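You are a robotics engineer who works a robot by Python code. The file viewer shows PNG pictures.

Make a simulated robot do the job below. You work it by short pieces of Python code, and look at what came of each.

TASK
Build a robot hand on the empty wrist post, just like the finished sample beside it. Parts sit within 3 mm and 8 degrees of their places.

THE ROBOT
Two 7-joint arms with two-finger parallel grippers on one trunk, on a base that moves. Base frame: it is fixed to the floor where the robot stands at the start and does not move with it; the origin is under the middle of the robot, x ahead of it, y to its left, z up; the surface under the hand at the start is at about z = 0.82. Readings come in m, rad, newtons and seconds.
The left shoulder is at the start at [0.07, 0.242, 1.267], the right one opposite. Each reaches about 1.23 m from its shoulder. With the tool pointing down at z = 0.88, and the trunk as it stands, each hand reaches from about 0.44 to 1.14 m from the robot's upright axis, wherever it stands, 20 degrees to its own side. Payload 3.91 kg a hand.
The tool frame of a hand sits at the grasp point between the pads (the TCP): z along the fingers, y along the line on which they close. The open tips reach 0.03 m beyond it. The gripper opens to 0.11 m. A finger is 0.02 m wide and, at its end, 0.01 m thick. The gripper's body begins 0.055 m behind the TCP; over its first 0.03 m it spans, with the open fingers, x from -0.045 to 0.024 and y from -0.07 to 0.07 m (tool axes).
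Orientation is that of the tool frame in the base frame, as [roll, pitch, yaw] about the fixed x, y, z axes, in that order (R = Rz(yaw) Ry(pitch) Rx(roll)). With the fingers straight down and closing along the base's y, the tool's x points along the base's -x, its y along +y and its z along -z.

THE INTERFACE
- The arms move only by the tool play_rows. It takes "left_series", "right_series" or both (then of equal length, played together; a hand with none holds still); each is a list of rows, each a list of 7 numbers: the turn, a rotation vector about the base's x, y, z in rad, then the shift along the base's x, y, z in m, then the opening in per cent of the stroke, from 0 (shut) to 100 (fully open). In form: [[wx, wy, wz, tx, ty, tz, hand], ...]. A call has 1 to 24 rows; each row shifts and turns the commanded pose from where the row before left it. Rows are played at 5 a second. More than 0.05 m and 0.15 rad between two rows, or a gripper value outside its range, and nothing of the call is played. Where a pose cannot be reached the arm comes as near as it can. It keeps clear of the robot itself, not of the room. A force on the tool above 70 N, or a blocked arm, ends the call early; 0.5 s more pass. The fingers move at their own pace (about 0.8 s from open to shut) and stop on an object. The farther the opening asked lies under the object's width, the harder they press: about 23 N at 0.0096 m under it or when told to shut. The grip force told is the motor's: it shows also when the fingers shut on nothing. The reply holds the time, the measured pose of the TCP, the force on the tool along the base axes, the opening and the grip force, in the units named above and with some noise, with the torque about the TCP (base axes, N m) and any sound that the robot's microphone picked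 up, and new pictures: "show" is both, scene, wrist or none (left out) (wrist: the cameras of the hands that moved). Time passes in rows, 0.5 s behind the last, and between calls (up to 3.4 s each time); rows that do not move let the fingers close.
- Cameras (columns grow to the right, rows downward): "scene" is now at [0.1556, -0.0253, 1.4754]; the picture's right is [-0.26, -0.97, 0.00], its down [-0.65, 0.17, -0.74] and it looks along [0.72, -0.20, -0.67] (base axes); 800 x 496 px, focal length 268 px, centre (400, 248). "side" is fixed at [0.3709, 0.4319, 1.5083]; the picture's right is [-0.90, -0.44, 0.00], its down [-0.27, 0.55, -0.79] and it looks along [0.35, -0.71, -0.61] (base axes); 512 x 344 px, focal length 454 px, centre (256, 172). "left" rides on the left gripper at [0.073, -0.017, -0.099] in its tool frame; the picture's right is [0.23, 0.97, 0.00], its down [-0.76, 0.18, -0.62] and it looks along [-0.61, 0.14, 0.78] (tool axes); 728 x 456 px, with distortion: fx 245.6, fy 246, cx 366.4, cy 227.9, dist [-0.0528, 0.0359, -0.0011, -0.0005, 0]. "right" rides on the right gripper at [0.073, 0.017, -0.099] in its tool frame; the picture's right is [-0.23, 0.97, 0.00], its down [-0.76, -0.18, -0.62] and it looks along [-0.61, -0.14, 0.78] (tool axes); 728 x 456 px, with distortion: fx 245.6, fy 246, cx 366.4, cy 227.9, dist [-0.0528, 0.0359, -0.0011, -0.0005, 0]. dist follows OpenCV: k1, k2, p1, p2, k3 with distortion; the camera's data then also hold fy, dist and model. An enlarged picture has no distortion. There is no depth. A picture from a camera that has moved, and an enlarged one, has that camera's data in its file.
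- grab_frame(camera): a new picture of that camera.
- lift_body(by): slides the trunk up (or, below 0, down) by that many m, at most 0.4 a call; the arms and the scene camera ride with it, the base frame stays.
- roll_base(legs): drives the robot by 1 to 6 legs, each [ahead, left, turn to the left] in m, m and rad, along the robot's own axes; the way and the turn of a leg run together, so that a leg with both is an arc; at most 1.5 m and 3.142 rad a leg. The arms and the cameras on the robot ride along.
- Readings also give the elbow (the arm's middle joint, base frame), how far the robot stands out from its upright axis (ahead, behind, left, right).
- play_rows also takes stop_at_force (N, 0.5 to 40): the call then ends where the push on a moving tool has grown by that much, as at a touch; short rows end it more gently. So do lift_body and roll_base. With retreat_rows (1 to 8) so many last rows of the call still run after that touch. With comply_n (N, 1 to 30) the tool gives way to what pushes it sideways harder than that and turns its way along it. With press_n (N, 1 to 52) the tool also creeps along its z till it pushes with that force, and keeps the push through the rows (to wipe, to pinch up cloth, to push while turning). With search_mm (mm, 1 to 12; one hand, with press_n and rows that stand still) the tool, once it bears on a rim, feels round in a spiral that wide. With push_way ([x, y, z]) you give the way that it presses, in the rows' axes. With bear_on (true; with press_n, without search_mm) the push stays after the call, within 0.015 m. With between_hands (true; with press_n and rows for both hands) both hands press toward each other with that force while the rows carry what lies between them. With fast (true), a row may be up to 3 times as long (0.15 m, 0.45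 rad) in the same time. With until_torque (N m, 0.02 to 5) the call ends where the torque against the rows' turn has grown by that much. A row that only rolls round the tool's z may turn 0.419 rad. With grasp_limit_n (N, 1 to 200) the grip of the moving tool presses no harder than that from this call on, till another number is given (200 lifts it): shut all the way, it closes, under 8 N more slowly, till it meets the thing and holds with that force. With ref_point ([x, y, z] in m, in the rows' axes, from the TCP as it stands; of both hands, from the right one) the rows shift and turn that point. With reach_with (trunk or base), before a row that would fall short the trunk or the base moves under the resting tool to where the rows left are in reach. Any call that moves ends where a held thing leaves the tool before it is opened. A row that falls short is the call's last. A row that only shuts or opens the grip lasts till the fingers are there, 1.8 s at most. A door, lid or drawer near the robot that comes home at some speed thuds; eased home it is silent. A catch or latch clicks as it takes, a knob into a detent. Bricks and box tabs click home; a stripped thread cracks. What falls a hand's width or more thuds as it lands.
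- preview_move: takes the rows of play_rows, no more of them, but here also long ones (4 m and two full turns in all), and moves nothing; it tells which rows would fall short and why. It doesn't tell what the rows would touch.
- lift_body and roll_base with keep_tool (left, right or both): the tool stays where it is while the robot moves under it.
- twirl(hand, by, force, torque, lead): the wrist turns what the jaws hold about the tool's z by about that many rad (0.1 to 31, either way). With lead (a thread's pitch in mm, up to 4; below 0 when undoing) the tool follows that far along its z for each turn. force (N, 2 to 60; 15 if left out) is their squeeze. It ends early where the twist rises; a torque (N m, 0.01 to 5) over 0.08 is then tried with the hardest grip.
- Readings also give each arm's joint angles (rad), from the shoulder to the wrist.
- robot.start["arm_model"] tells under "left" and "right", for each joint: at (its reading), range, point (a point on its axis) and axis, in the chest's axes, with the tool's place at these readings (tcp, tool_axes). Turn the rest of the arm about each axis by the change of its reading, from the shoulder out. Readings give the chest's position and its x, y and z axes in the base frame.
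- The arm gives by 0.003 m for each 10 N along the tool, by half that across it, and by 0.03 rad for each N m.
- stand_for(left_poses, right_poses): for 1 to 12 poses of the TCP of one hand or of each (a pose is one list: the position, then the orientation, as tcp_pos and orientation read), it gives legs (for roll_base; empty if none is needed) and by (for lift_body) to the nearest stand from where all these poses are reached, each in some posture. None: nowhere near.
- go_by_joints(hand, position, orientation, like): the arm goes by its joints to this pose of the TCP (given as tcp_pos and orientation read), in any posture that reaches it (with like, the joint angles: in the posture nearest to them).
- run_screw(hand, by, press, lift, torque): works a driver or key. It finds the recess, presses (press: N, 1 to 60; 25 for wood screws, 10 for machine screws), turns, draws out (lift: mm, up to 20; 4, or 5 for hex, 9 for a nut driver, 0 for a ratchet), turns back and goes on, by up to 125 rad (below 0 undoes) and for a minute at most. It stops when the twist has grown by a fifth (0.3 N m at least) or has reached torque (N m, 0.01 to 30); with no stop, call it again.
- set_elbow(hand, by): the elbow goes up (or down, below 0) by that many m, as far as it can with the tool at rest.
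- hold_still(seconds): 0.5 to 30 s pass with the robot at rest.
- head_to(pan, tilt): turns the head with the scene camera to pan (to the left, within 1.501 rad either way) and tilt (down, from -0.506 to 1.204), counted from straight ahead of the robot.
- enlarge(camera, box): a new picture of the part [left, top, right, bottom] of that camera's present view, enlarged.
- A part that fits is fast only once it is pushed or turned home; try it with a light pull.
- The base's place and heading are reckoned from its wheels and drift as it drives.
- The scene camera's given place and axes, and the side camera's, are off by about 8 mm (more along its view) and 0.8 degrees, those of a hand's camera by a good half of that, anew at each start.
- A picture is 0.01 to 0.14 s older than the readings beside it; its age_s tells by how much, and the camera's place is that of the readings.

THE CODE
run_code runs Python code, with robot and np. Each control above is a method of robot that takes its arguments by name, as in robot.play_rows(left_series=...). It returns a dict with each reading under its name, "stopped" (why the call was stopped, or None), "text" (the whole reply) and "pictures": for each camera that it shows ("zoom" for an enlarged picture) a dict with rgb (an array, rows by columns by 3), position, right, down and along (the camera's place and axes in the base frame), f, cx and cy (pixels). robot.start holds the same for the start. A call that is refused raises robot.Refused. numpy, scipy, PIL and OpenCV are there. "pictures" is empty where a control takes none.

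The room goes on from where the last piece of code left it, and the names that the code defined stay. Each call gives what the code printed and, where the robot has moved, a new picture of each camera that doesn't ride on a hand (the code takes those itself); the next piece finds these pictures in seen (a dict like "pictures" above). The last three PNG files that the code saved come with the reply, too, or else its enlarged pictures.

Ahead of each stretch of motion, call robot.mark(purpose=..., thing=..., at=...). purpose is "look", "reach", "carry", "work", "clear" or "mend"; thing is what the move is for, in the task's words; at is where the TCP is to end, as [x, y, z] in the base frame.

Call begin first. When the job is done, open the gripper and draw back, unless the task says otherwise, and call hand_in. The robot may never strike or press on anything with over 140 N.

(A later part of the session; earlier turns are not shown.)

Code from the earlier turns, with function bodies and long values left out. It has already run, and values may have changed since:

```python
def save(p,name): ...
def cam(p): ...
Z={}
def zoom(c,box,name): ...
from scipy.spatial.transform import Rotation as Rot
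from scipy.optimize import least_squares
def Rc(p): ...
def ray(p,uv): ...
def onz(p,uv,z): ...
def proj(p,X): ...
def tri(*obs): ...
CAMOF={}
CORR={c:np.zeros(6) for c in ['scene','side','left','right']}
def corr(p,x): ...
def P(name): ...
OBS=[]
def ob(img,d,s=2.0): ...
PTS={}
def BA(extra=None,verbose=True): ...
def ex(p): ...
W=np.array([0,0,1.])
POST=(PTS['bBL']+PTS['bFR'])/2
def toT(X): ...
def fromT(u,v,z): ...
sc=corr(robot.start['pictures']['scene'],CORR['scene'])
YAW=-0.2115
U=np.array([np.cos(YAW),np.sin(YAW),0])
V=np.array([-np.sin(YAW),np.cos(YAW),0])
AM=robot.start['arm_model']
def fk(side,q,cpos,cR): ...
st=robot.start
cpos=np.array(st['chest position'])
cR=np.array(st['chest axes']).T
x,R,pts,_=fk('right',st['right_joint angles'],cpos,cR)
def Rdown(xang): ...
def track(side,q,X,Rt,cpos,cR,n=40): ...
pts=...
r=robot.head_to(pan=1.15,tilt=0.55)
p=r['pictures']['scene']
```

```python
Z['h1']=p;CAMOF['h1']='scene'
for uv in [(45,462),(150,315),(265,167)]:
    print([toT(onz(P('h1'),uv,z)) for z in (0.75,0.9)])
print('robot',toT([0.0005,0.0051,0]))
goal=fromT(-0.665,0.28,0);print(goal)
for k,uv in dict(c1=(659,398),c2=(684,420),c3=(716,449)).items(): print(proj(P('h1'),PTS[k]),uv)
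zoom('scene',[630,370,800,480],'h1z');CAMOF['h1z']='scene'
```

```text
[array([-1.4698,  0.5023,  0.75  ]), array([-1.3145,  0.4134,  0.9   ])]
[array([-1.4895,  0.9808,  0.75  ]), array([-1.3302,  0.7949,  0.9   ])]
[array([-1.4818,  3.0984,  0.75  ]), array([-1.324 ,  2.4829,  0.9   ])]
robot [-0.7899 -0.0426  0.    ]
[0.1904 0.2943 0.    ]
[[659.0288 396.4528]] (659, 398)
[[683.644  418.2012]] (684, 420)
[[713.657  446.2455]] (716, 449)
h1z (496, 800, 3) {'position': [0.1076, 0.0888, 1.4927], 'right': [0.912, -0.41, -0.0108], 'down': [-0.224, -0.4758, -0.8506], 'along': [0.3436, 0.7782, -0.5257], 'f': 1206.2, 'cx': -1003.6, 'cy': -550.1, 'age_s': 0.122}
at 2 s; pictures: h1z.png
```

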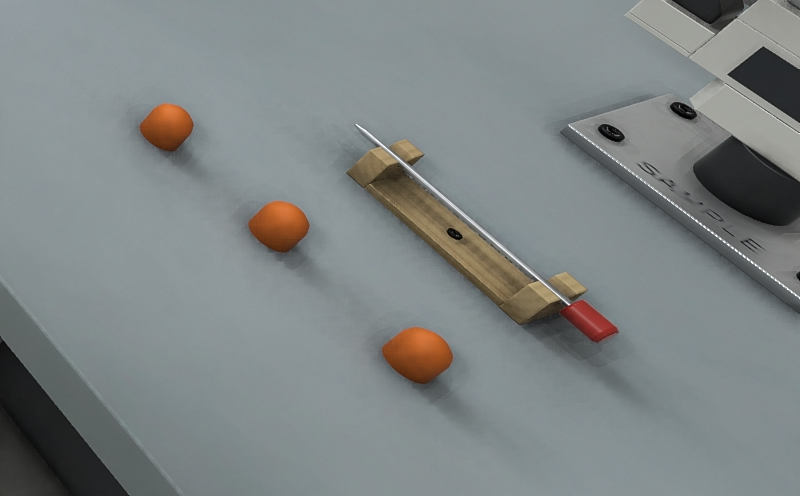

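```python
def brief(r,side='right'):
    print('t',r['time_s'],'stopped',r['stopped'])
    X=np.array(r[side+'_tcp_pos']); print(side,'tcp',X,'T',toT(X),'ori',r[side+'_orientation'],'F',r[side+'_wrist_force'],'M',r[side+'_moment'],'gap',r[side+'_finger_gap'],'grip',r[side+'_grip_force'])
    print('q',r[side+'_joint angles'],'elbowT',toT(r[side+'_elbow']),'base',r['robot x, y, heading'],'chest',r['chest position'])
    std={'stopped','text','pictures','time_s','trunk travel left (down, up)','robot x, y, heading','stands out','chest position','chest axes','head pan, tilt'}
    for k in r:
        if k not in std and not any(k==s+'_'+n for s in('left','right') for n in['tcp_pos','orientation','wrist_force','moment','finger_gap','grip_force','joint angles','elbow']): print('  ',k,':',r[k])
robot.mark(purpose="reach",thing="palm (take a stand clear of the wall)",at=fromT(0.24,0.035,1.12).tolist())
r=robot.head_to(pan=-0.5,tilt=0.85)
r=robot.lift_body(by=0.18); brief(r)
r=robot.roll_base(legs=[[0.158,0.3075,-0.2125]]); brief(r); brief(r,'left'); last=r
```

```text
t 6.8 stopped None
right tcp [ 0.9082 -0.2433  1.1224] T [ 0.1497 -0.0949  1.1224] ori [3.14, -0.003, -3.141] F [0.3, -0.2, 0.3] M [-0.02, 0.03, 0.01] gap 0.1098 grip 0.0
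q [0.829, 0.363, -0.483, 1.438, 0.668, -2.032, 0.442] elbowT [-0.2412 -0.3606  1.1234] base [0.0005, 0.0051, 0.001] chest [0.0174, -0.0008, 1.4437]
t 10.1 stopped None
right tcp [ 1.0212 -0.1423  1.1224] T [0.239  0.0275 1.1224] ori [3.141, -0.002, 2.919] F [0.1, -0.2, 0.1] M [0.03, 0.01, 0.01] gap 0.1098 grip 0.0
q [0.829, 0.365, -0.483, 1.44, 0.668, -2.033, 0.442] elbowT [-0.2019 -0.1415  1.1234] base [0.188, 0.2938, -0.226] chest [0.2061, 0.2915, 1.4432]
t 10.1 stopped None
left tcp [1.0421 0.1343 1.2655] T [0.2013 0.3023 1.2655] ori [3.141, -0.002, 2.919] F [0.8, 0.4, 0.2] M [-0.02, -0.01, 0.0] gap 0.11 grip 0.0
q [1.162, 0.316, -0.908, 1.513, 1.093, -2.028, 0.949] elbowT [-0.1039  0.6566  1.2564] base [0.188, 0.2938, -0.226] chest [0.2061, 0.2915, 1.4432]
at 10 s; pictures: scene, side
```

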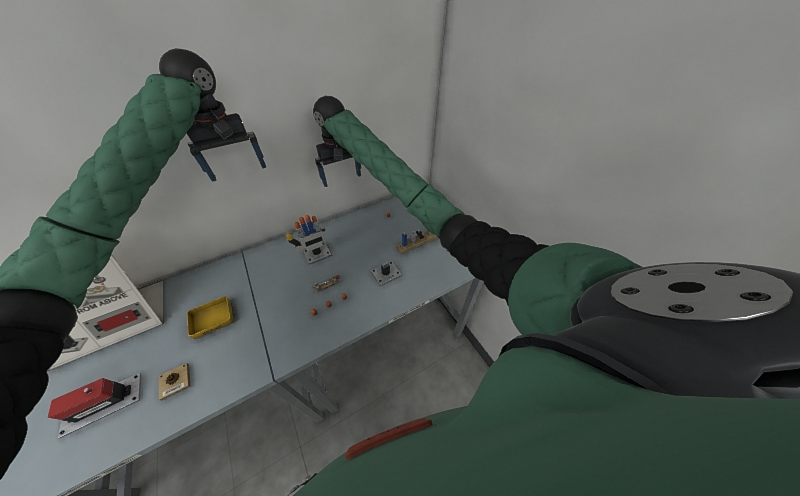

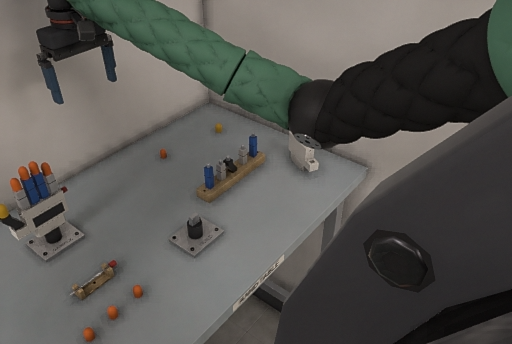

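```python
STANCE={k:0 for k in Z}
def zoom(c,box,name,show=True):
    r=robot.enlarge(camera=c,box=box)
    p=r['pictures']['zoom']; Z[name]=p; CAMOF[name]=c; STANCE[name]=0 if c=='side' else 1
    if show: save(p,name+'.png')
    return p
def grab(c,name,show=True):
    r=robot.grab_frame(camera=c); p=r['pictures'][c]; Z[name]=p; CAMOF[name]=c; STANCE[name]=0 if c=='side' else 1
    if show: save(p,name+'.png')
    return p
zoom('side',[265,125,345,182],'s_palm2')
zoom('side',[0,155,110,265],'s_sample')
zoom('side',[55,250,165,344],'s_pin')
print(cam(Z['s_palm2']))
```

```text
{'position': [0.3709, 0.4319, 1.5083], 'right': [-0.8974, -0.4412, 0.0], 'down': [-0.2711, 0.5515, -0.7889], 'along': [0.348, -0.7079, -0.6146], 'f': 2738.5, 'cx': -39.7, 'cy': 283.6, 'age_s': 0.129}
at 10 s; pictures: s_palm2.png, s_sample.png, s_pin.png
```

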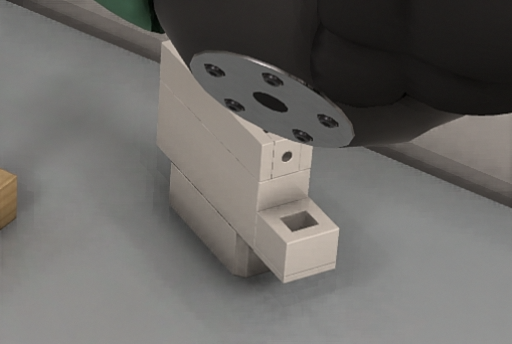

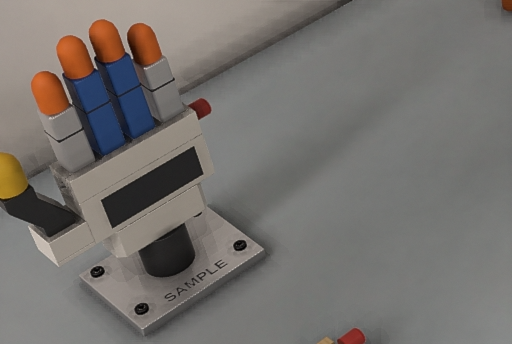

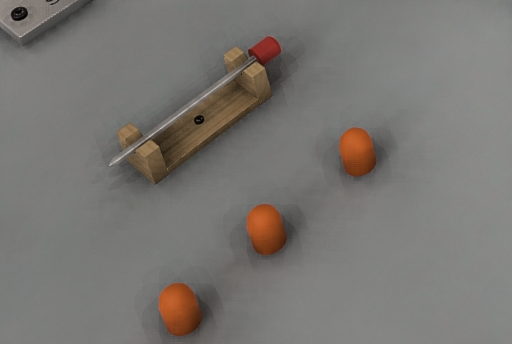

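```python
zoom('scene',[355,225,445,290],'c2_post')
zoom('scene',[275,208,345,268],'c2_sample')
zoom('scene',[295,268,365,320],'c2_pin')
```

```text
at 10 s; pictures: c2_post.png, c2_sample.png, c2_pin.png
```

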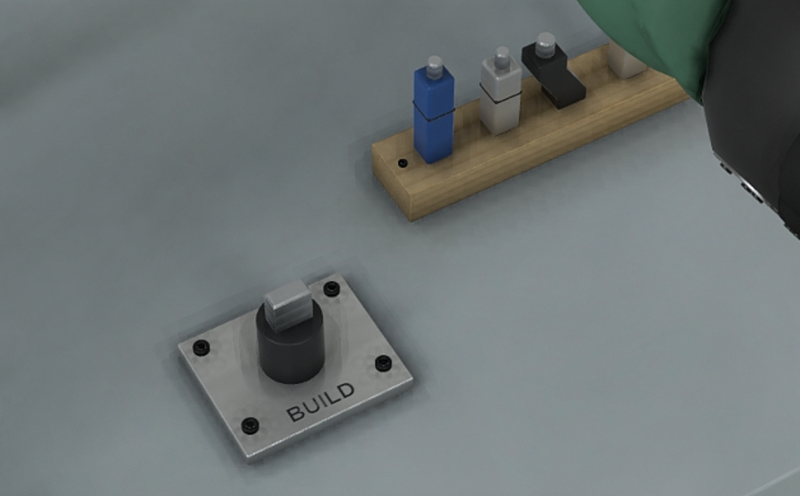

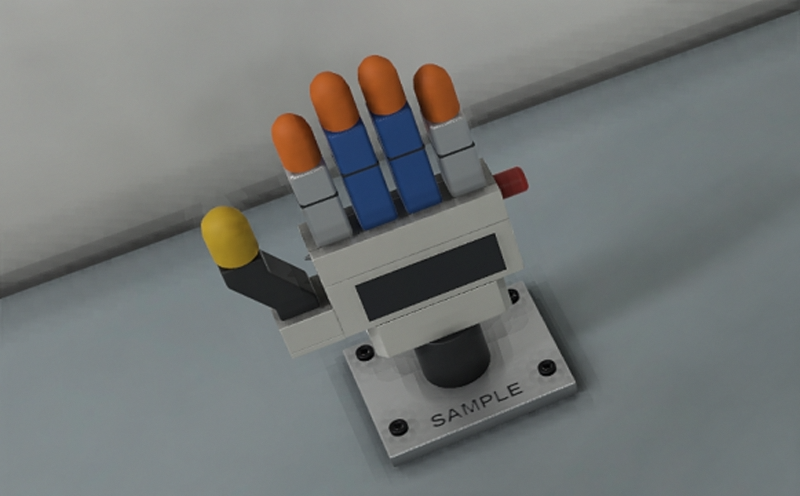

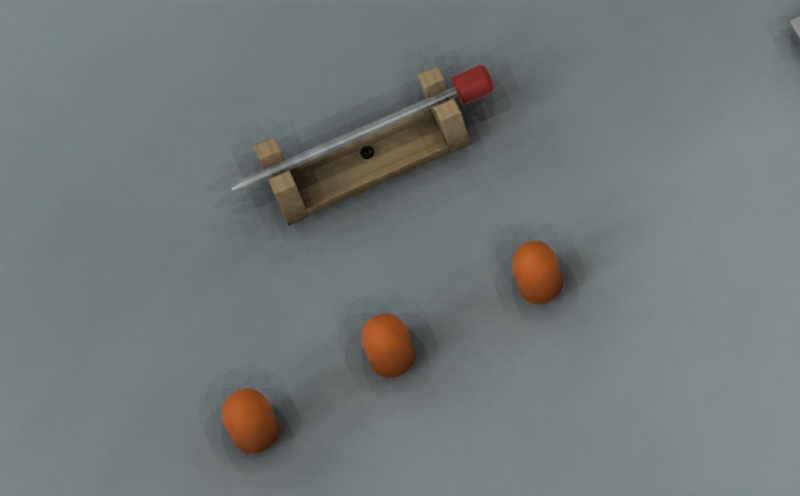

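```python
ob('c2_post',dict(bBL=(201,346),bFL=(250,424),bFR=(383,362),bBR=(331,287),bpFL=(248,455),bpFR=(413,377),ten=(288,293),f1=(434,62),f2=(502,52),f3=(546,39),rs=(403,162),rFL=(409,196),rBL=(372,145)))
ob('c2_sample',dict(sFL=(398,426),sFR=(547,366),sBL=(364,351),spFL=(393,459),spFR=(578,385),kTL=(355,286),kTR=(495,233),kBR=(505,268),kBL=(369,321),pBL=(343,337),pBR=(522,268),pTL=(313,260),pTR=(500,190),tBL=(293,358),tTL=(279,329),tTR=(333,308),pinend=(523,178)))
ob('s_sample',dict(sFL=(141,307),sFR=(240,244),sBL=(97,270),spFL=(143,329),spFR=(266,249),kTL=(100,201),kTR=(195,146),kBR=(203,174),kBL=(112,228),pTR=(195,111),pTL=(69,183),pBR=(214,171),tBL=(58,266),tTL=(48,243),pinend=(207,105)))
ob('s_pin',dict(c1=(180,309),c2=(266,229),c3=(357,151),ph=(265,49),pt=(110,165),ps=(199,119)),2.5)
ob('c2_pin',dict(c1=(251,420),c2=(389,345),c3=(538,272),ph=(473,83),pt=(232,189),ps=(367,151)),2.5)
OBS[:]=[o for o in OBS if not(o[0]=='l_sample' and o[1]=='pTR') and not(o[0]=='r_sample' and o[1]=='spFR')]
S0=np.zeros(3); JIT={}
def gkey(n): return (CAMOF[n],)+tuple(np.round(Z[n]['position'],4))+tuple(np.round(Z[n]['along'],4))
def full(n,c,s0,j=None):
    q=corr(Z[n],c if j is None else c+j)
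    if STANCE[n]==0:
        R=Rot.from_rotvec([0,0,s0[2]]).as_matrix(); c0=np.array([0.19,0.29,0])
        q['position']=R@(q['position']-c0)+c0+np.array([s0[0],s0[1],0])
        for k in('right','down','along'): q[k]=R@q[k]
    return q
def P(n): return full(n,CORR[CAMOF[n]],S0,JIT.get(gkey(n)))
from scipy.sparse import lil_matrix
def BA(extra=None,verbose=True):
    global S0
    names=sorted({o[1] for o in OBS}); names=[n for n in names if len({gkey(o[0]) for o in OBS if o[1]==n})>1]
    for n in names:
        if n not in PTS: PTS[n]=tri(*[(P(o[0]),o[2]) for o in OBS if o[1]==n])[0]
    ob_=[o for o in OBS if o[1] in names]; imgs=sorted({o[0] for o in ob_}); gs=sorted({gkey(i) for i in imgs if CAMOF[i]!='side'})
    cams=list(CORR); x0=np.r_[np.concatenate([CORR[c] for c in cams]),S0,np.concatenate([JIT.get(g,np.zeros(6)) for g in gs]),np.concatenate([PTS[n] for n in names])]
    n0=27+6*len(gs); idx={n:i for i,n in enumerate(names)}
    D={im:([idx[o[1]] for o in ob_ if o[0]==im],np.array([o[2] for o in ob_ if o[0]==im]),np.array([[o[3]] for o in ob_ if o[0]==im]),gs.index(gkey(im)) if CAMOF[im]!='side' else None) for im in imgs}
    def f(x):
        cc={c:x[6*i:6*i+6] for i,c in enumerate(cams)}; X=x[n0:].reshape(-1,3); J=x[27:n0].reshape(-1,6)
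        r=[]
        for im in imgs:
            ii,uv,sg,g=D[im]; q=full(im,cc[CAMOF[im]],x[24:27],None if g is None else J[g])
            r.append(((proj(q,X[ii])-uv)/sg).ravel())
        for c in cams: r.append(cc[c]/((1 if c in('scene','side') else 0.55)*np.array([.005,.005,.009,.009,.009,.009])))
        r.append(x[24:27]/np.array([.006,.006,.008])); r.append((J/np.array([.0003,.0003,.0003,.001,.001,.001])).ravel())
        if extra: r.append(np.array(extra(dict(zip(names,X)))))
        return np.concatenate(r)
    s=least_squares(f,x0,loss='soft_l1',f_scale=1.5,x_scale=0.001,max_nfev=30)
    for i,c in enumerate(cams): CORR[c]=s.x[6*i:6*i+6]
    S0=s.x[24:27]; JIT.update(zip(gs,s.x[27:n0].reshape(-1,6)))
    PTS.update(zip(names,s.x[n0:].reshape(-1,3)))
    if verbose:
        sd=np.sqrt(np.diag(np.linalg.inv(s.jac.T@s.jac)))
        for i,c in enumerate(cams): print(c,CORR[c][:3]*1000,np.degrees(CORR[c][3:]),'sd',(sd[6*i:6*i+3]*1000).round(1),np.degrees(sd[6*i+3:6*i+6]).round(2))
        print('S0',S0)
        for o in ob_:
            e=proj(P(o[0]),PTS[o[1]])[0]-o[2]
            if np.linalg.norm(e)>2*o[3]: print('res',o[0],o[1],e)
    return s
s=BA(ex)
POST=(PTS['bBL']+PTS['bFR'])/2; POST[2]=0
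YAW=-np.mean([np.arctan2(*(PTS[a]-PTS[b])[:2]) for a,b in [('bFL','bFR'),('bBL','bBR'),('sFL','sFR')]]);U=np.array([np.cos(YAW),np.sin(YAW),0]);V=np.array([-np.sin(YAW),np.cos(YAW),0])
print(POST,YAW)
for k,v in PTS.items(): print(k,toT(v))
```

```text
scene [-1.2388  5.6704  3.4132] [-0.1456  0.0389  0.5669] sd [3.  3.3 5.7] [0.19 0.19 0.19]
side [-0.6884 -0.0333  4.1276] [ 0.5077  0.0169 -0.2486] sd [3.5 3.7 5.7] [0.23 0.22 0.18]
left [ 0.3816  2.453  -3.9956] [-0.1391 -0.0311 -0.0457] sd [2.2 2.3 3.2] [0.25 0.23 0.2 ]
right [-1.1916 -0.6301  1.4595] [-0.1921  0.3353  0.0468] sd [2.2 2.1 3.9] [0.26 0.22 0.2 ]
S0 [0.0013 0.0006 0.0004]
[ 0.783  -0.1182  0.    ] -0.21011248280428663
bBL [0.0259 0.0359 0.8311]
bFL [-0.0259  0.0359  0.8311]
bFR [-0.0259 -0.0359  0.8311]
bpFL [-0.0397  0.0447  0.8288]
bpFR [-0.0397 -0.0448  0.8284]
c1 [-0.0275  0.28    0.8308]
c2 [-0.0237  0.2287  0.831 ]
c3 [-0.0229  0.1722  0.8316]
c4 [ 0.2661 -0.154   0.8319]
c5 [ 0.2372 -0.3353  0.8324]
f1 [ 0.0696 -0.1193  0.9098]
f2 [ 0.0695 -0.159   0.8955]
f3 [ 0.0694 -0.1852  0.8922]
f4 [ 0.0695 -0.2388  0.8961]
kBL [0.2066 0.2198 0.8881]
kBR [0.2068 0.1561 0.888 ]
kTL [0.2077 0.2199 0.911 ]
kTR [0.2065 0.1558 0.912 ]
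pBL [0.2082 0.2324 0.8827]
pBR [0.2075 0.1485 0.8834]
pMR [0.207  0.1479 0.9169]
pTL [0.2085 0.2315 0.9335]
pTR [0.2075 0.1478 0.9346]
ph [0.0598 0.1633 0.8396]
pinend [0.2193 0.1353 0.9253]
ps [0.0599 0.2074 0.8266]
pt [0.0585 0.2564 0.8405]
rBL [ 0.0893 -0.0946  0.8422]
rFL [ 0.0495 -0.0946  0.8423]
rs [ 0.0694 -0.1014  0.844 ]
sBR [0.2443 0.1537 0.831 ]
sFL [0.1929 0.2257 0.831 ]
sFR [0.1928 0.1538 0.8311]
spFL [0.1791 0.2341 0.8282]
spFR [0.1794 0.1448 0.8272]
tBL [0.2074 0.2558 0.8831]
tTL [0.2081 0.2556 0.9019]
tTR [0.2073 0.2318 0.9031]
ten [-0.0006 -0.0002  0.8805]
wBL [0.2075 0.2183 0.8609]
wBR [0.2068 0.1624 0.8613]
bBR [ 0.0261 -0.0358  0.8309]
sBL [0.2453 0.2259 0.8306]
at 10 s; pictures: none, as the robot has not moved
```

```python
ZT=0.821
pm={(285,243):(.012,.066,.0415),(338,229):(-.012,.066,.0415),(309,197):(-.012,.042,.0415),(257,211):(.012,.042,.0415),(284,283):(.012,.066,.022),(335,268):(-.012,.066,.022),(262,145):(.012,.042,.0735),(161,41):(.012,-.042,.0735),(157,147):(.012,-.042,.022)}
def Rz(a): return Rot.from_rotvec([0,0,a]).as_matrix()
def f(x): return (proj(P('s_palm2'),np.array([x[0],x[1],ZT])+np.array(list(pm.values()))@Rz(x[2]).T)-np.array(list(pm))).ravel()
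s=least_squares(f,[0.68,-0.45,1.0]); print(s.x,s.fun.round(1)); PALM=s.x
print('thumb dir',np.degrees(PALM[2])+90,toT([PALM[0],PALM[1],0]))
cpos=np.array(last['chest position']);cR=np.array(last['chest axes']).T
x,R,pts,_=fk('right',last['right_joint angles'],cpos,cR); OFF=np.array(last['right_tcp_pos'])-x; print(OFF)
def ik_all(side,X,Rt,q0,cp=None):
    cp=cpos+OFF if cp is None else cp; rg=np.array(AM[side]['range']); out=[]
    for q3 in np.arange(-1.2,0.61,0.15):
        def g(y):
            q=np.r_[y[:2],q3,y[2:]]; x,R,_,_=fk(side,q,cp,cR); return np.r_[x-X,0.3*Rot.from_matrix(Rt@R.T).as_rotvec()]
        s=least_squares(g,np.delete(q0,2)); q=np.r_[s.x[:2],q3,s.x[2:]]
        if s.cost<1e-8: out.append((q,toT(fk(side,q,cp,cR)[2][3]),bool(np.all((q>rg[:,0])&(q<rg[:,1])))))
    return out
Rp=Rdown(PALM[2]-np.pi/2)
for q,e,ok in ik_all('right',np.array([PALM[0],PALM[1],0.97]),Rp,np.array([.3,.5,-.3,1.8,.4,-1.9,-2.5])): print(q.round(2),e,ok)
print()
for q,e,ok in ik_all('right',fromT(0,0,1.03),Rdown(YAW-np.pi/2),np.array([.3,.5,-.3,1.8,.4,-1.9,-1.2])): print(q.round(2),e,ok)
```

```text
[ 0.6854 -0.4563  0.8912] [ 1.7  1.   1.1  0.1 -0.7  0.1 -0.5  0.5 -1.   0.3 -0.1  0.3  0.1  0.6  0.6  0.2 -1.3 -3.5]
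thumb dir 141.0634981038955 [-0.025  -0.3511  0.    ]
[ 0.0106 -0.0031 -0.0109]
[ 0.81  1.35 -1.2   1.72  1.35 -1.22 -2.31] [-0.4737 -0.4842  1.3377] True
[ 0.68  1.34 -1.05  1.72  1.33 -1.26 -2.31] [-0.4796 -0.4826  1.3232] True
[ 0.56  1.32 -0.9   1.72  1.3  -1.29 -2.32] [-0.4859 -0.4801  1.3067] True
[ 0.45  1.29 -0.75  1.72  1.27 -1.34 -2.34] [-0.4927 -0.4762  1.2872] True
[ 0.34  1.25 -0.6   1.72  1.23 -1.39 -2.36] [-0.5001 -0.4701  1.2633] True
[ 0.25  1.19 -0.45  1.72  1.18 -1.45 -2.38] [-0.5081 -0.4602  1.2329] True
[ 0.17  1.11 -0.3   1.72  1.11 -1.54 -2.42] [-0.5157 -0.4439  1.1939] True
[ 0.12  1.   -0.15  1.72  1.01 -1.64 -2.48] [-0.521  -0.4167  1.1443] True
[ 0.1   0.86 -0.    1.72  0.88 -1.77 -2.57] [-0.5195 -0.3734  1.0858] True
[ 0.12  0.69  0.15  1.72  0.69 -1.9  -2.71] [-0.5057 -0.3112  1.026 ] True
[ 0.17  0.5   0.3   1.72  0.46 -2.01 -2.89] [-0.4761 -0.2342  0.9772] False
[ 0.25  0.32  0.45  1.72  0.2  -2.08 -3.11] [-0.433  -0.152   0.9489] False
[ 0.34  0.16  0.6   1.72 -0.07 -2.09 -3.34] [-0.382  -0.0747  0.9437] False

[ 0.92  0.96 -1.2   2.    1.18 -1.56 -0.61] [-0.3137 -0.3896  1.2402] True
[ 0.81  0.93 -1.05  2.    1.13 -1.63 -0.64] [-0.326  -0.3795  1.2045] True
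[ 0.69  0.88 -0.9   2.    1.07 -1.71 -0.68] [-0.3391 -0.3643  1.166 ] True
[ 0.59  0.81 -0.75  2.    1.   -1.8  -0.74] [-0.3529 -0.3419  1.1241] True
[ 0.49  0.73 -0.6   2.    0.92 -1.9  -0.81] [-0.3673 -0.3092  1.0786] True
[ 0.4   0.61 -0.45  2.    0.8  -2.01 -0.91] [-0.3818 -0.2624  1.0305] False
[ 0.34  0.46 -0.3   2.    0.63 -2.12 -1.06] [-0.3947 -0.197   0.9835] False
[ 0.29  0.28 -0.15  2.    0.4  -2.22 -1.27] [-0.4032 -0.111   0.945 ] False
[ 0.28  0.08 -0.    2.    0.1  -2.28 -1.54] [-0.4041 -0.0091  0.9247] False
[ 0.29 -0.12  0.15  2.   -0.21 -2.26 -1.83] [-0.3958  0.0961  0.929 ] False
[ 0.34 -0.31  0.3   2.   -0.48 -2.19 -2.08] [-0.3801  0.1903  0.9557] False
[ 0.4  -0.47  0.45  2.   -0.68 -2.09 -2.26] [-0.3606  0.2656  0.9963] False
[ 0.49 -0.6   0.6   2.   -0.83 -1.98 -2.39] [-0.3402  0.3215  1.0425] False
at 10 s; pictures: none, as the robot has not moved
```

```python
def pose(r,side='right'):
    return np.array(r[side+'_tcp_pos']),Rot.from_euler('xyz',r[side+'_orientation']).as_matrix()
def rotv(R1,R0): return Rot.from_matrix(R1@R0.T).as_rotvec()
def mkrows(X0,R0,wps,g0,g1,vmax=0.04,wmax=0.13,nmin=2,smooth=True,gfrac=(0,1)):
    # wps: list of (X,R); openings in m
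    Xs=[X0]+[np.array(w[0],float) for w in wps]; Rs=[R0]+[w[1] for w in wps]
    seg=[max(np.linalg.norm(Xs[i+1]-Xs[i])/vmax,np.linalg.norm(rotv(Rs[i+1],Rs[i]))/wmax,1e-6) for i in range(len(wps))]
    cum=np.r_[0,np.cumsum(seg)]; L=cum[-1]
    n=max(nmin,int(np.ceil(L+ (1.0 if smooth else 0))))
    w=np.ones(n)
    if smooth and n>=3: w[0]=w[-1]=0.5
    s=np.r_[0,np.cumsum(w)]/w.sum()*L
    out=[];Xp,Rp=X0,R0
    for k in range(1,n+1):
        i=min(np.searchsorted(cum,s[k]-1e-9)-1,len(seg)-1); i=max(i,0); a=(s[k]-cum[i])/seg[i]
        X=Xs[i]+a*(Xs[i+1]-Xs[i]); R=Rot.from_rotvec(a*rotv(Rs[i+1],Rs[i])).as_matrix()@Rs[i]
        b=np.clip((k/n-gfrac[0])/(gfrac[1]-gfrac[0]),0,1)
        out.append([*rotv(R,Rp),*(X-Xp),float(np.clip((g0+(g1-g0)*b)/0.11*100,0,100))]); Xp,Rp=X,R
    return [[float(v) for v in row] for row in out]
GAP={'right':0.11,'left':0.11}
def move(wps,g=None,side='right',hold=0,vmax=0.04,wmax=0.13,nmin=2,gfrac=(0,1),**kw):
    global last
    X0,R0=pose(last,side); g=GAP[side] if g is None else g
    rows=mkrows(X0,R0,wps,GAP[side],g,vmax,wmax,nmin,gfrac=gfrac)
    rows+=[[0,0,0,0,0,0,rows[-1][6]]]*hold
    r=robot.play_rows(**{side+'_series':rows},**kw); GAP[side]=g; last=r; brief(r,side)
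    X,R=pose(r,side); Xt=np.array(wps[-1][0]); print('err mm (u,v,z)',(1000*np.array([(X-Xt)@U,(X-Xt)@V,(X-Xt)[2]])).round(1),'rot err deg',np.degrees(rotv(R,wps[-1][1])).round(2),'rows',len(rows))
    return r
grab('right','r1',False); zoom('right',[200,0,728,330],'r1z',False)
robot.mark(purpose="reach",thing="palm",at=[float(PALM[0]),float(PALM[1]),0.897])
move([(fromT(0.11,-0.16,1.045),Rdown(2.919+1.3))],g=0.065)
grab('right','r2'); save(Z['r1'],'r1.png')
```

```text
t 13.0 stopped stopped in row 12 (right hand): the arm was blocked (forearm on something outside); the commanded pose is now the measured one
right tcp [ 0.8667 -0.2892  1.0512] T [ 0.1175 -0.1498  1.0512] ori [3.14, -0.002, -2.133] F [-1.2, 0.3, -0.2] M [-0.04, 0.01, -0.01] gap 0.0649 grip 0.1
q [0.782, 0.915, -0.826, 1.672, 1.122, -1.672, -0.674] elbowT [-0.3376 -0.3789  1.2119] base [0.1878, 0.2937, -0.226] chest [0.2038, 0.2891, 1.4428]
   right joints allow a turn about the tool's z of : [3.84, -2.269]
   the right forearm leant on something, up to 27 N : 
   stops so far : 1
   stopped in row 12 (right hand) : the arm was blocked (forearm on something outside); the commanded pose is now the measured one
err mm (u,v,z) [ 7.5 10.2  6.2] rot err deg [-0.05  0.14 -3.94] rows 12
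at 13 s; pictures: scene, side, r2.png, r1.png
```

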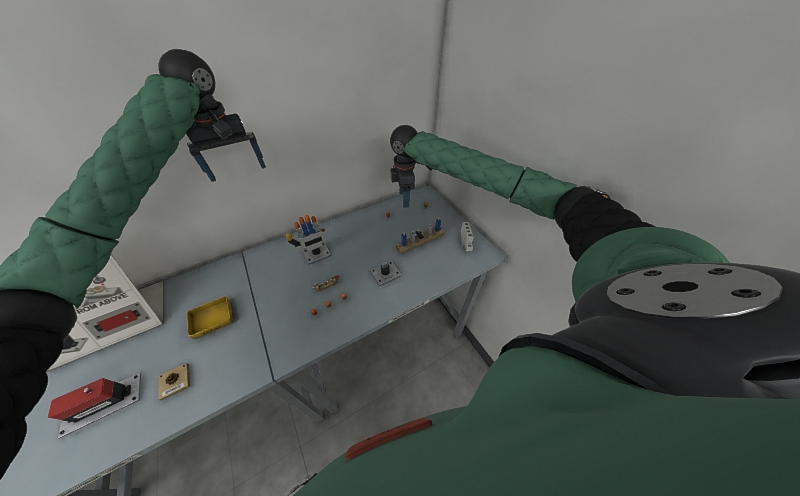

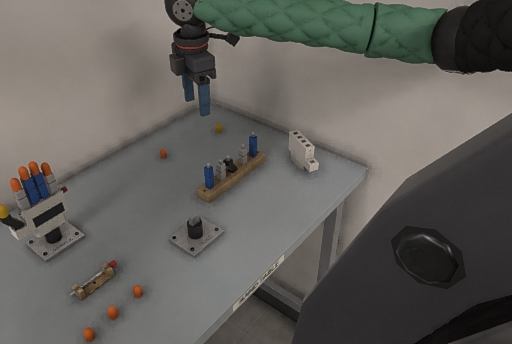

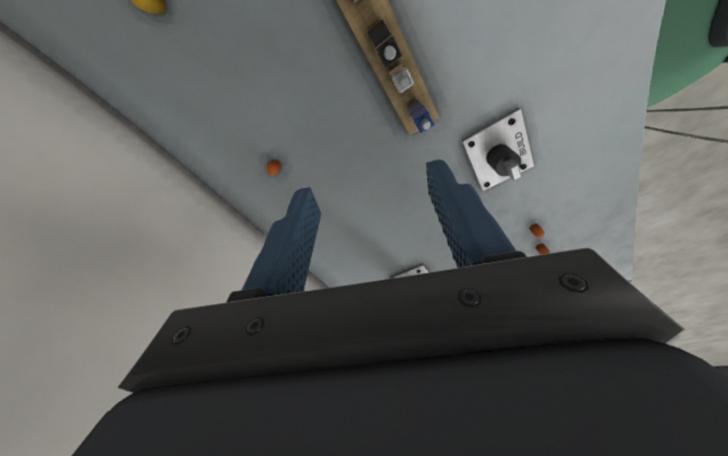

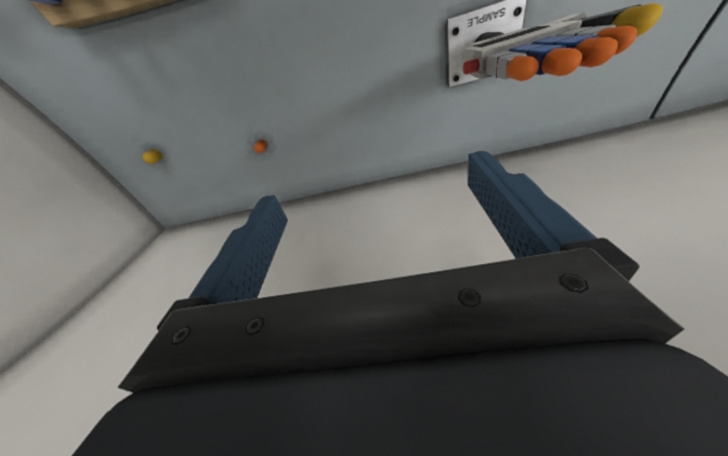

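```python
print(last['text'])
zoom('right',[445,95,560,200],'r2_post'); zoom('right',[340,0,460,145],'r2_rack'); zoom('side',[265,122,345,179],'s_palm3'); zoom('scene',[440,215,500,258],'c3_palm',False)
q0=np.array([0.829,0.365,-0.483,1.44,0.668,-2.033,0.442]); q1=np.array(last['right_joint angles'])
cp=cpos+OFF
def track2(side,q,X,Rt,w=np.ones(7),n=30,cp=cp,lim=0.02):
    q=np.array(q,float); x0,R0,_,_=fk(side,q,cp,cR); rg=np.array(AM[side]['range']); rv=rotv(Rt,R0); E=[]
    for s in np.linspace(0,1,n+1)[1:]:
        xs=x0+(X-x0)*s; Rs=Rot.from_rotvec(rv*s).as_matrix()@R0
        for it in range(3):
            x,R,pts,axs=fk(side,q,cp,cR)
            J=np.r_[np.cross(axs,x-pts).T,axs.T]*w
            e=np.r_[xs-x,rotv(Rs,R)]
            dq=w*(np.linalg.pinv(J)@e)
            bad=(((q+dq)<rg[:,0]-lim)&(dq<0))|(((q+dq)>rg[:,1]+lim)&(dq>0))
            if bad.any():
                J[:,bad]=0; dq=w*(np.linalg.pinv(J,1e-3)@e)
            q=q+dq
        E.append(toT(pts[3]))
    return q,np.array(E)
x1,R1,p1,_=fk('right',q1,cp,cR); print(x1,last['right_tcp_pos'],toT(p1[3]))
q,E=track2('right',q0,x1,R1); print(q.round(3),E[-1]); print(q1)
```

```text
time_s: 13.0
left_tcp_pos: [1.0413, 0.1336, 1.2657]
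left_orientation: [3.141, -0.002, 2.919]
left_wrist_force: [-0.1, 0.6, 0.3]
left_moment: [-0.01, 0.01, 0.0]
left_finger_gap: 0.11
left_grip_force: 0.0
left_joint angles: [1.162, 0.318, -0.906, 1.51, 1.093, -2.026, 0.946]
left_elbow: [0.8206, 0.5448, 1.2573]
right_tcp_pos: [0.8667, -0.2892, 1.0512]
right_orientation: [3.14, -0.002, -2.133]
right_wrist_force: [-1.2, 0.3, -0.2]
right_moment: [-0.04, 0.01, -0.01]
right_finger_gap: 0.0649
right_grip_force: 0.1
right_joint angles: [0.782, 0.915, -0.826, 1.672, 1.122, -1.672, -0.674]
right_elbow: [0.3738, -0.4183, 1.2119]
right joints allow a turn about the tool's z of: [3.84, -2.269]
the right forearm leant on something, up to 27 N
trunk travel left (down, up): [-0.89, 0.05]
robot x, y, heading: [0.1878, 0.2937, -0.226]
stands out: [0.932, 0.27, 0.478, 0.755]
chest position: [0.2038, 0.2891, 1.4428]
chest axes: [[0.9751, -0.2214, -0.0104], [0.2214, 0.9752, 0.0019], [0.0097, -0.0041, 0.9999]]
head pan, tilt: [-0.499, 0.852]
stops so far: 1
stopped in row 12 (right hand): the arm was blocked (forearm on something outside); the commanded pose is now the measured one
[ 0.8682 -0.2889  1.0493] [0.8667, -0.2892, 1.0512] [-0.3262 -0.378   1.2015]
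[ 0.633  0.797 -0.563  1.672  0.97  -1.815 -0.758] [-0.334  -0.339   1.1355]
[ 0.782  0.915 -0.826  1.672  1.122 -1.672 -0.674]
at 13 s; pictures: r2_post.png, r2_rack.png, s_palm3.png
```

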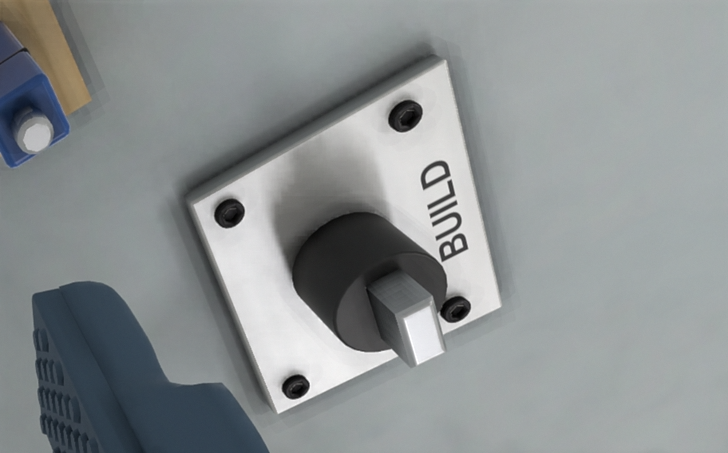

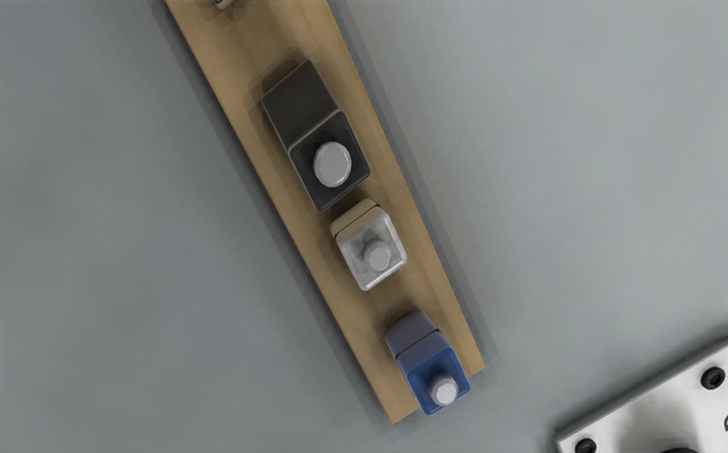

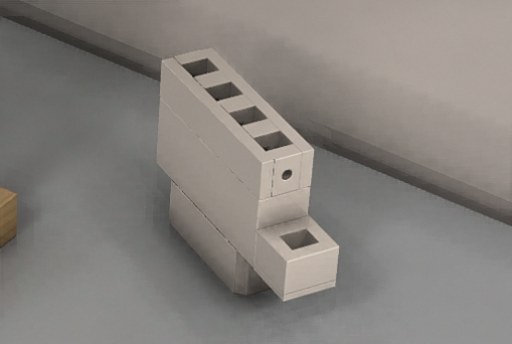

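```python
def extreme(X,R,sh):
    w=toT(np.array(X)-0.19*R[:,2]); d=w-sh; D=np.linalg.norm(d)
    if D>1.04: return 9,D
    a=(0.542**2-0.5007**2+D*D)/(2*D); r=np.sqrt(max(0.542**2-a*a,0))
    return sh[1]+d[1]*a/D-r*np.sqrt(1-(d[1]/D)**2),D
sh=toT(p1[1]); print('shoulder',sh,extreme(*pose(last),sh))
sh2=sh+np.array([-0.02,0.165,0])
for X in [(-.025,-.351,.9),(-.025,-.351,.98),(0,-.2,1.0),(0,-.1,1.02),(0,0,1.05),(.07,-.28,.9),(.07,-.12,.9),(.266,-.154,.86),(.237,-.335,.86)]:
    print(X,np.round(extreme(fromT(*X),Rdown(0),sh2),3))
for k in STANCE:
    if STANCE[k]==1: STANCE[k]=2   # middle stand
robot.mark(purpose="mend",thing="stand farther from the wall for the palm",at=fromT(0.098,0.015,1.051).tolist())
last=robot.roll_base(legs=[[-0.022,0.165,0]]); brief(last)
```

```text
shoulder [-0.5863  0.0374  1.4331] (np.float64(-0.4117402330027068), np.float64(0.7534900335633329))
(-0.025, -0.351, 0.9) [-0.31   0.873]
(-0.025, -0.351, 0.98) [-0.322  0.845]
(0, -0.2, 1.0) [-0.314  0.767]
(0, -0.1, 1.02) [-0.305  0.713]
(0, 0, 1.05) [-0.289  0.668]
(0.07, -0.28, 0.9) [-0.274  0.899]
(0.07, -0.12, 0.9) [-0.263  0.824]
(0.266, -0.154, 0.86) [-0.09   1.017]
(0.237, -0.335, 0.86) [9.    1.071]
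t 15.0 stopped None
right tcp [ 0.8847 -0.1176  1.0532] T [0.0993 0.0218 1.0532] ori [3.141, -0.003, -2.131] F [0.5, 0.0, -0.7] M [-0.01, 0.01, -0.01] gap 0.0649 grip 0.1
q [0.784, 0.911, -0.827, 1.674, 1.122, -1.674, -0.668] elbowT [-0.3555 -0.2049  1.2119] base [0.2043, 0.4632, -0.214] chest [0.2189, 0.4587, 1.4439]
   the right forearm leant on something, up to 5 N : 
   stops so far : 1
at 15 s; pictures: scene, side
```

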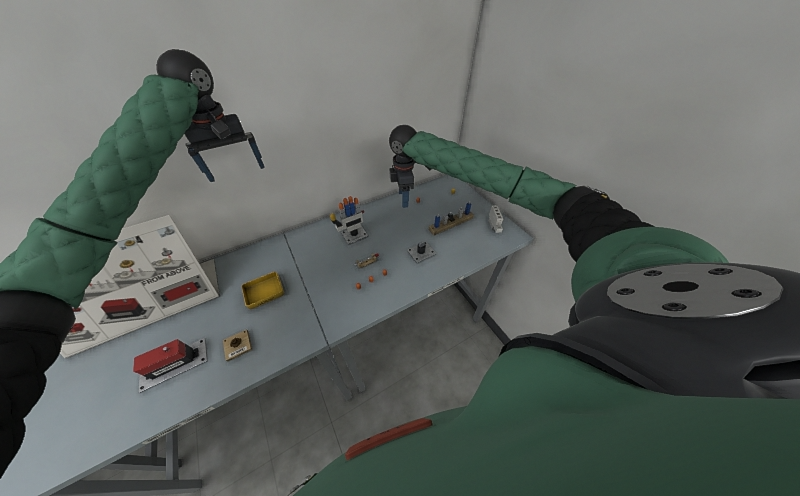

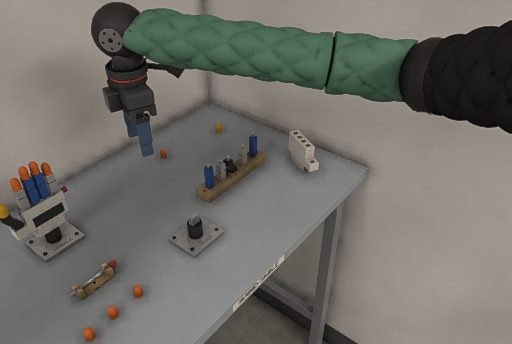

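```python
grab('right','r3'); zoom('scene',[400,195,510,270],'c4_post'); zoom('scene',[325,195,405,295],'c4_sample')
```

```text
at 15 s; pictures: r3.png, c4_post.png, c4_sample.png
```

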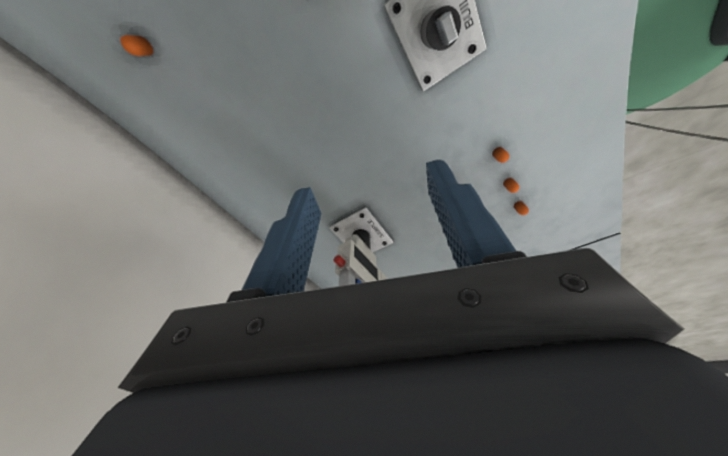

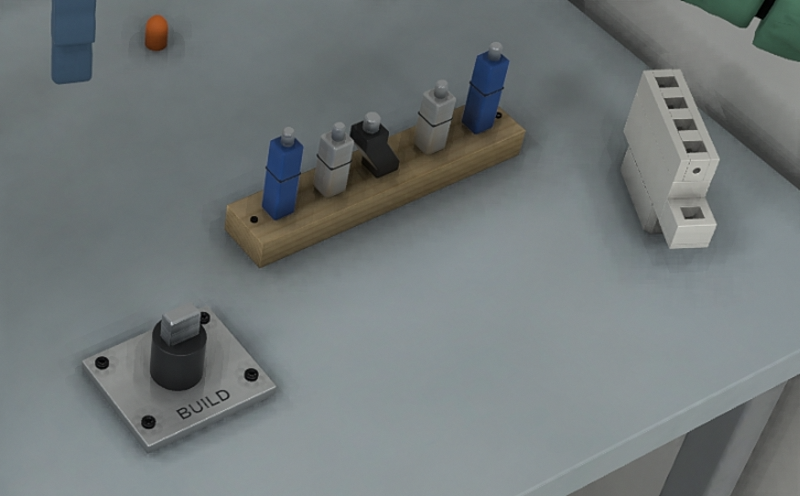

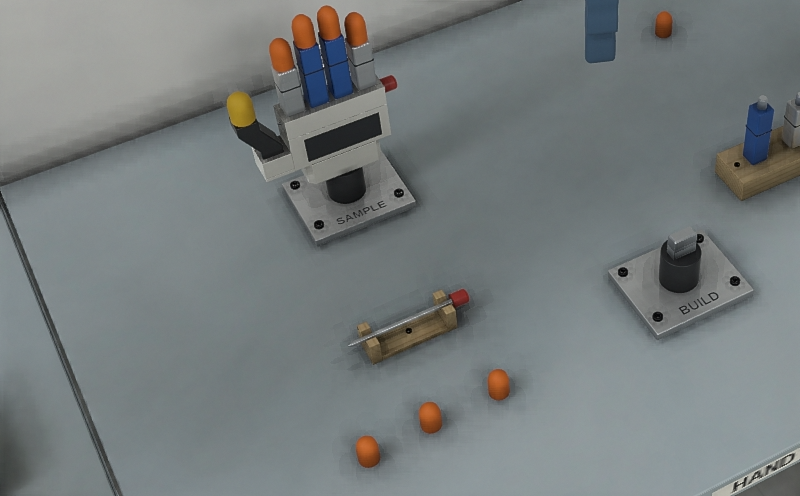

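```python
zoom('right',[375,0,500,100],'r3_post'); zoom('right',[315,195,435,290],'r3_sample'); zoom('right',[440,130,570,230],'r3_caps')
```

```text
at 15 s; pictures: r3_post.png, r3_sample.png, r3_caps.png
```

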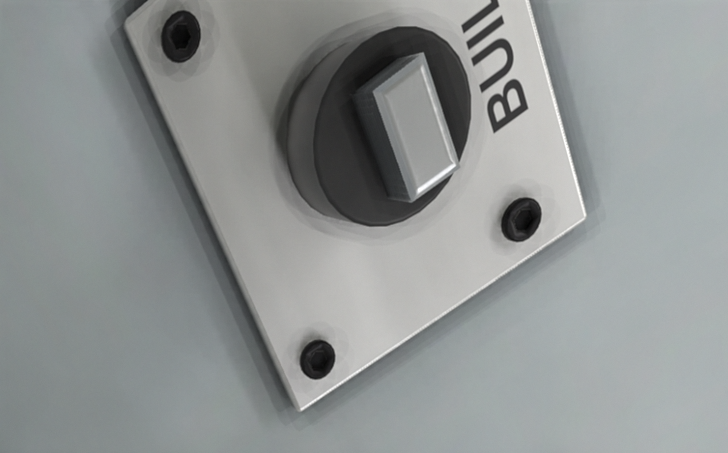

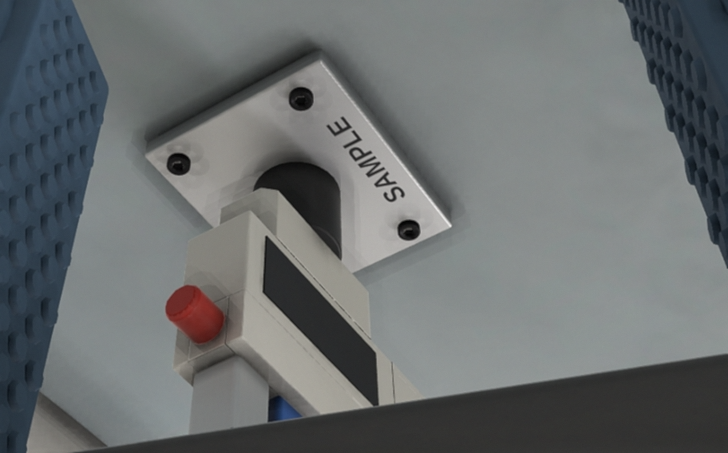

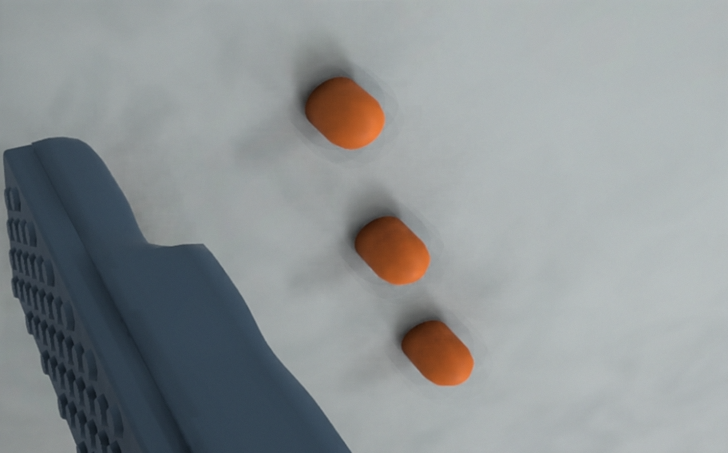

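```python
zoom('right',[270,170,350,246],'r3_tipL'); zoom('right',[405,145,485,221],'r3_tipR')
X,R=pose(last)
for sy in(-1,1):
  for sx in (-1,1):
    T=X+R@np.array([sx*0.01,sy*0.0649/2,0.03]); print(sx,sy,proj(P('r3_tipL' if sy<0 else 'r3_tipR'),T))
```

```text
-1 -1 [[421.4279 264.9502]]
1 -1 [[351.3599 102.5834]]
-1 1 [[230.6951 294.6371]]
1 1 [[212.8677 111.3892]]
at 15 s; pictures: r3_tipL.png, r3_tipR.png
```

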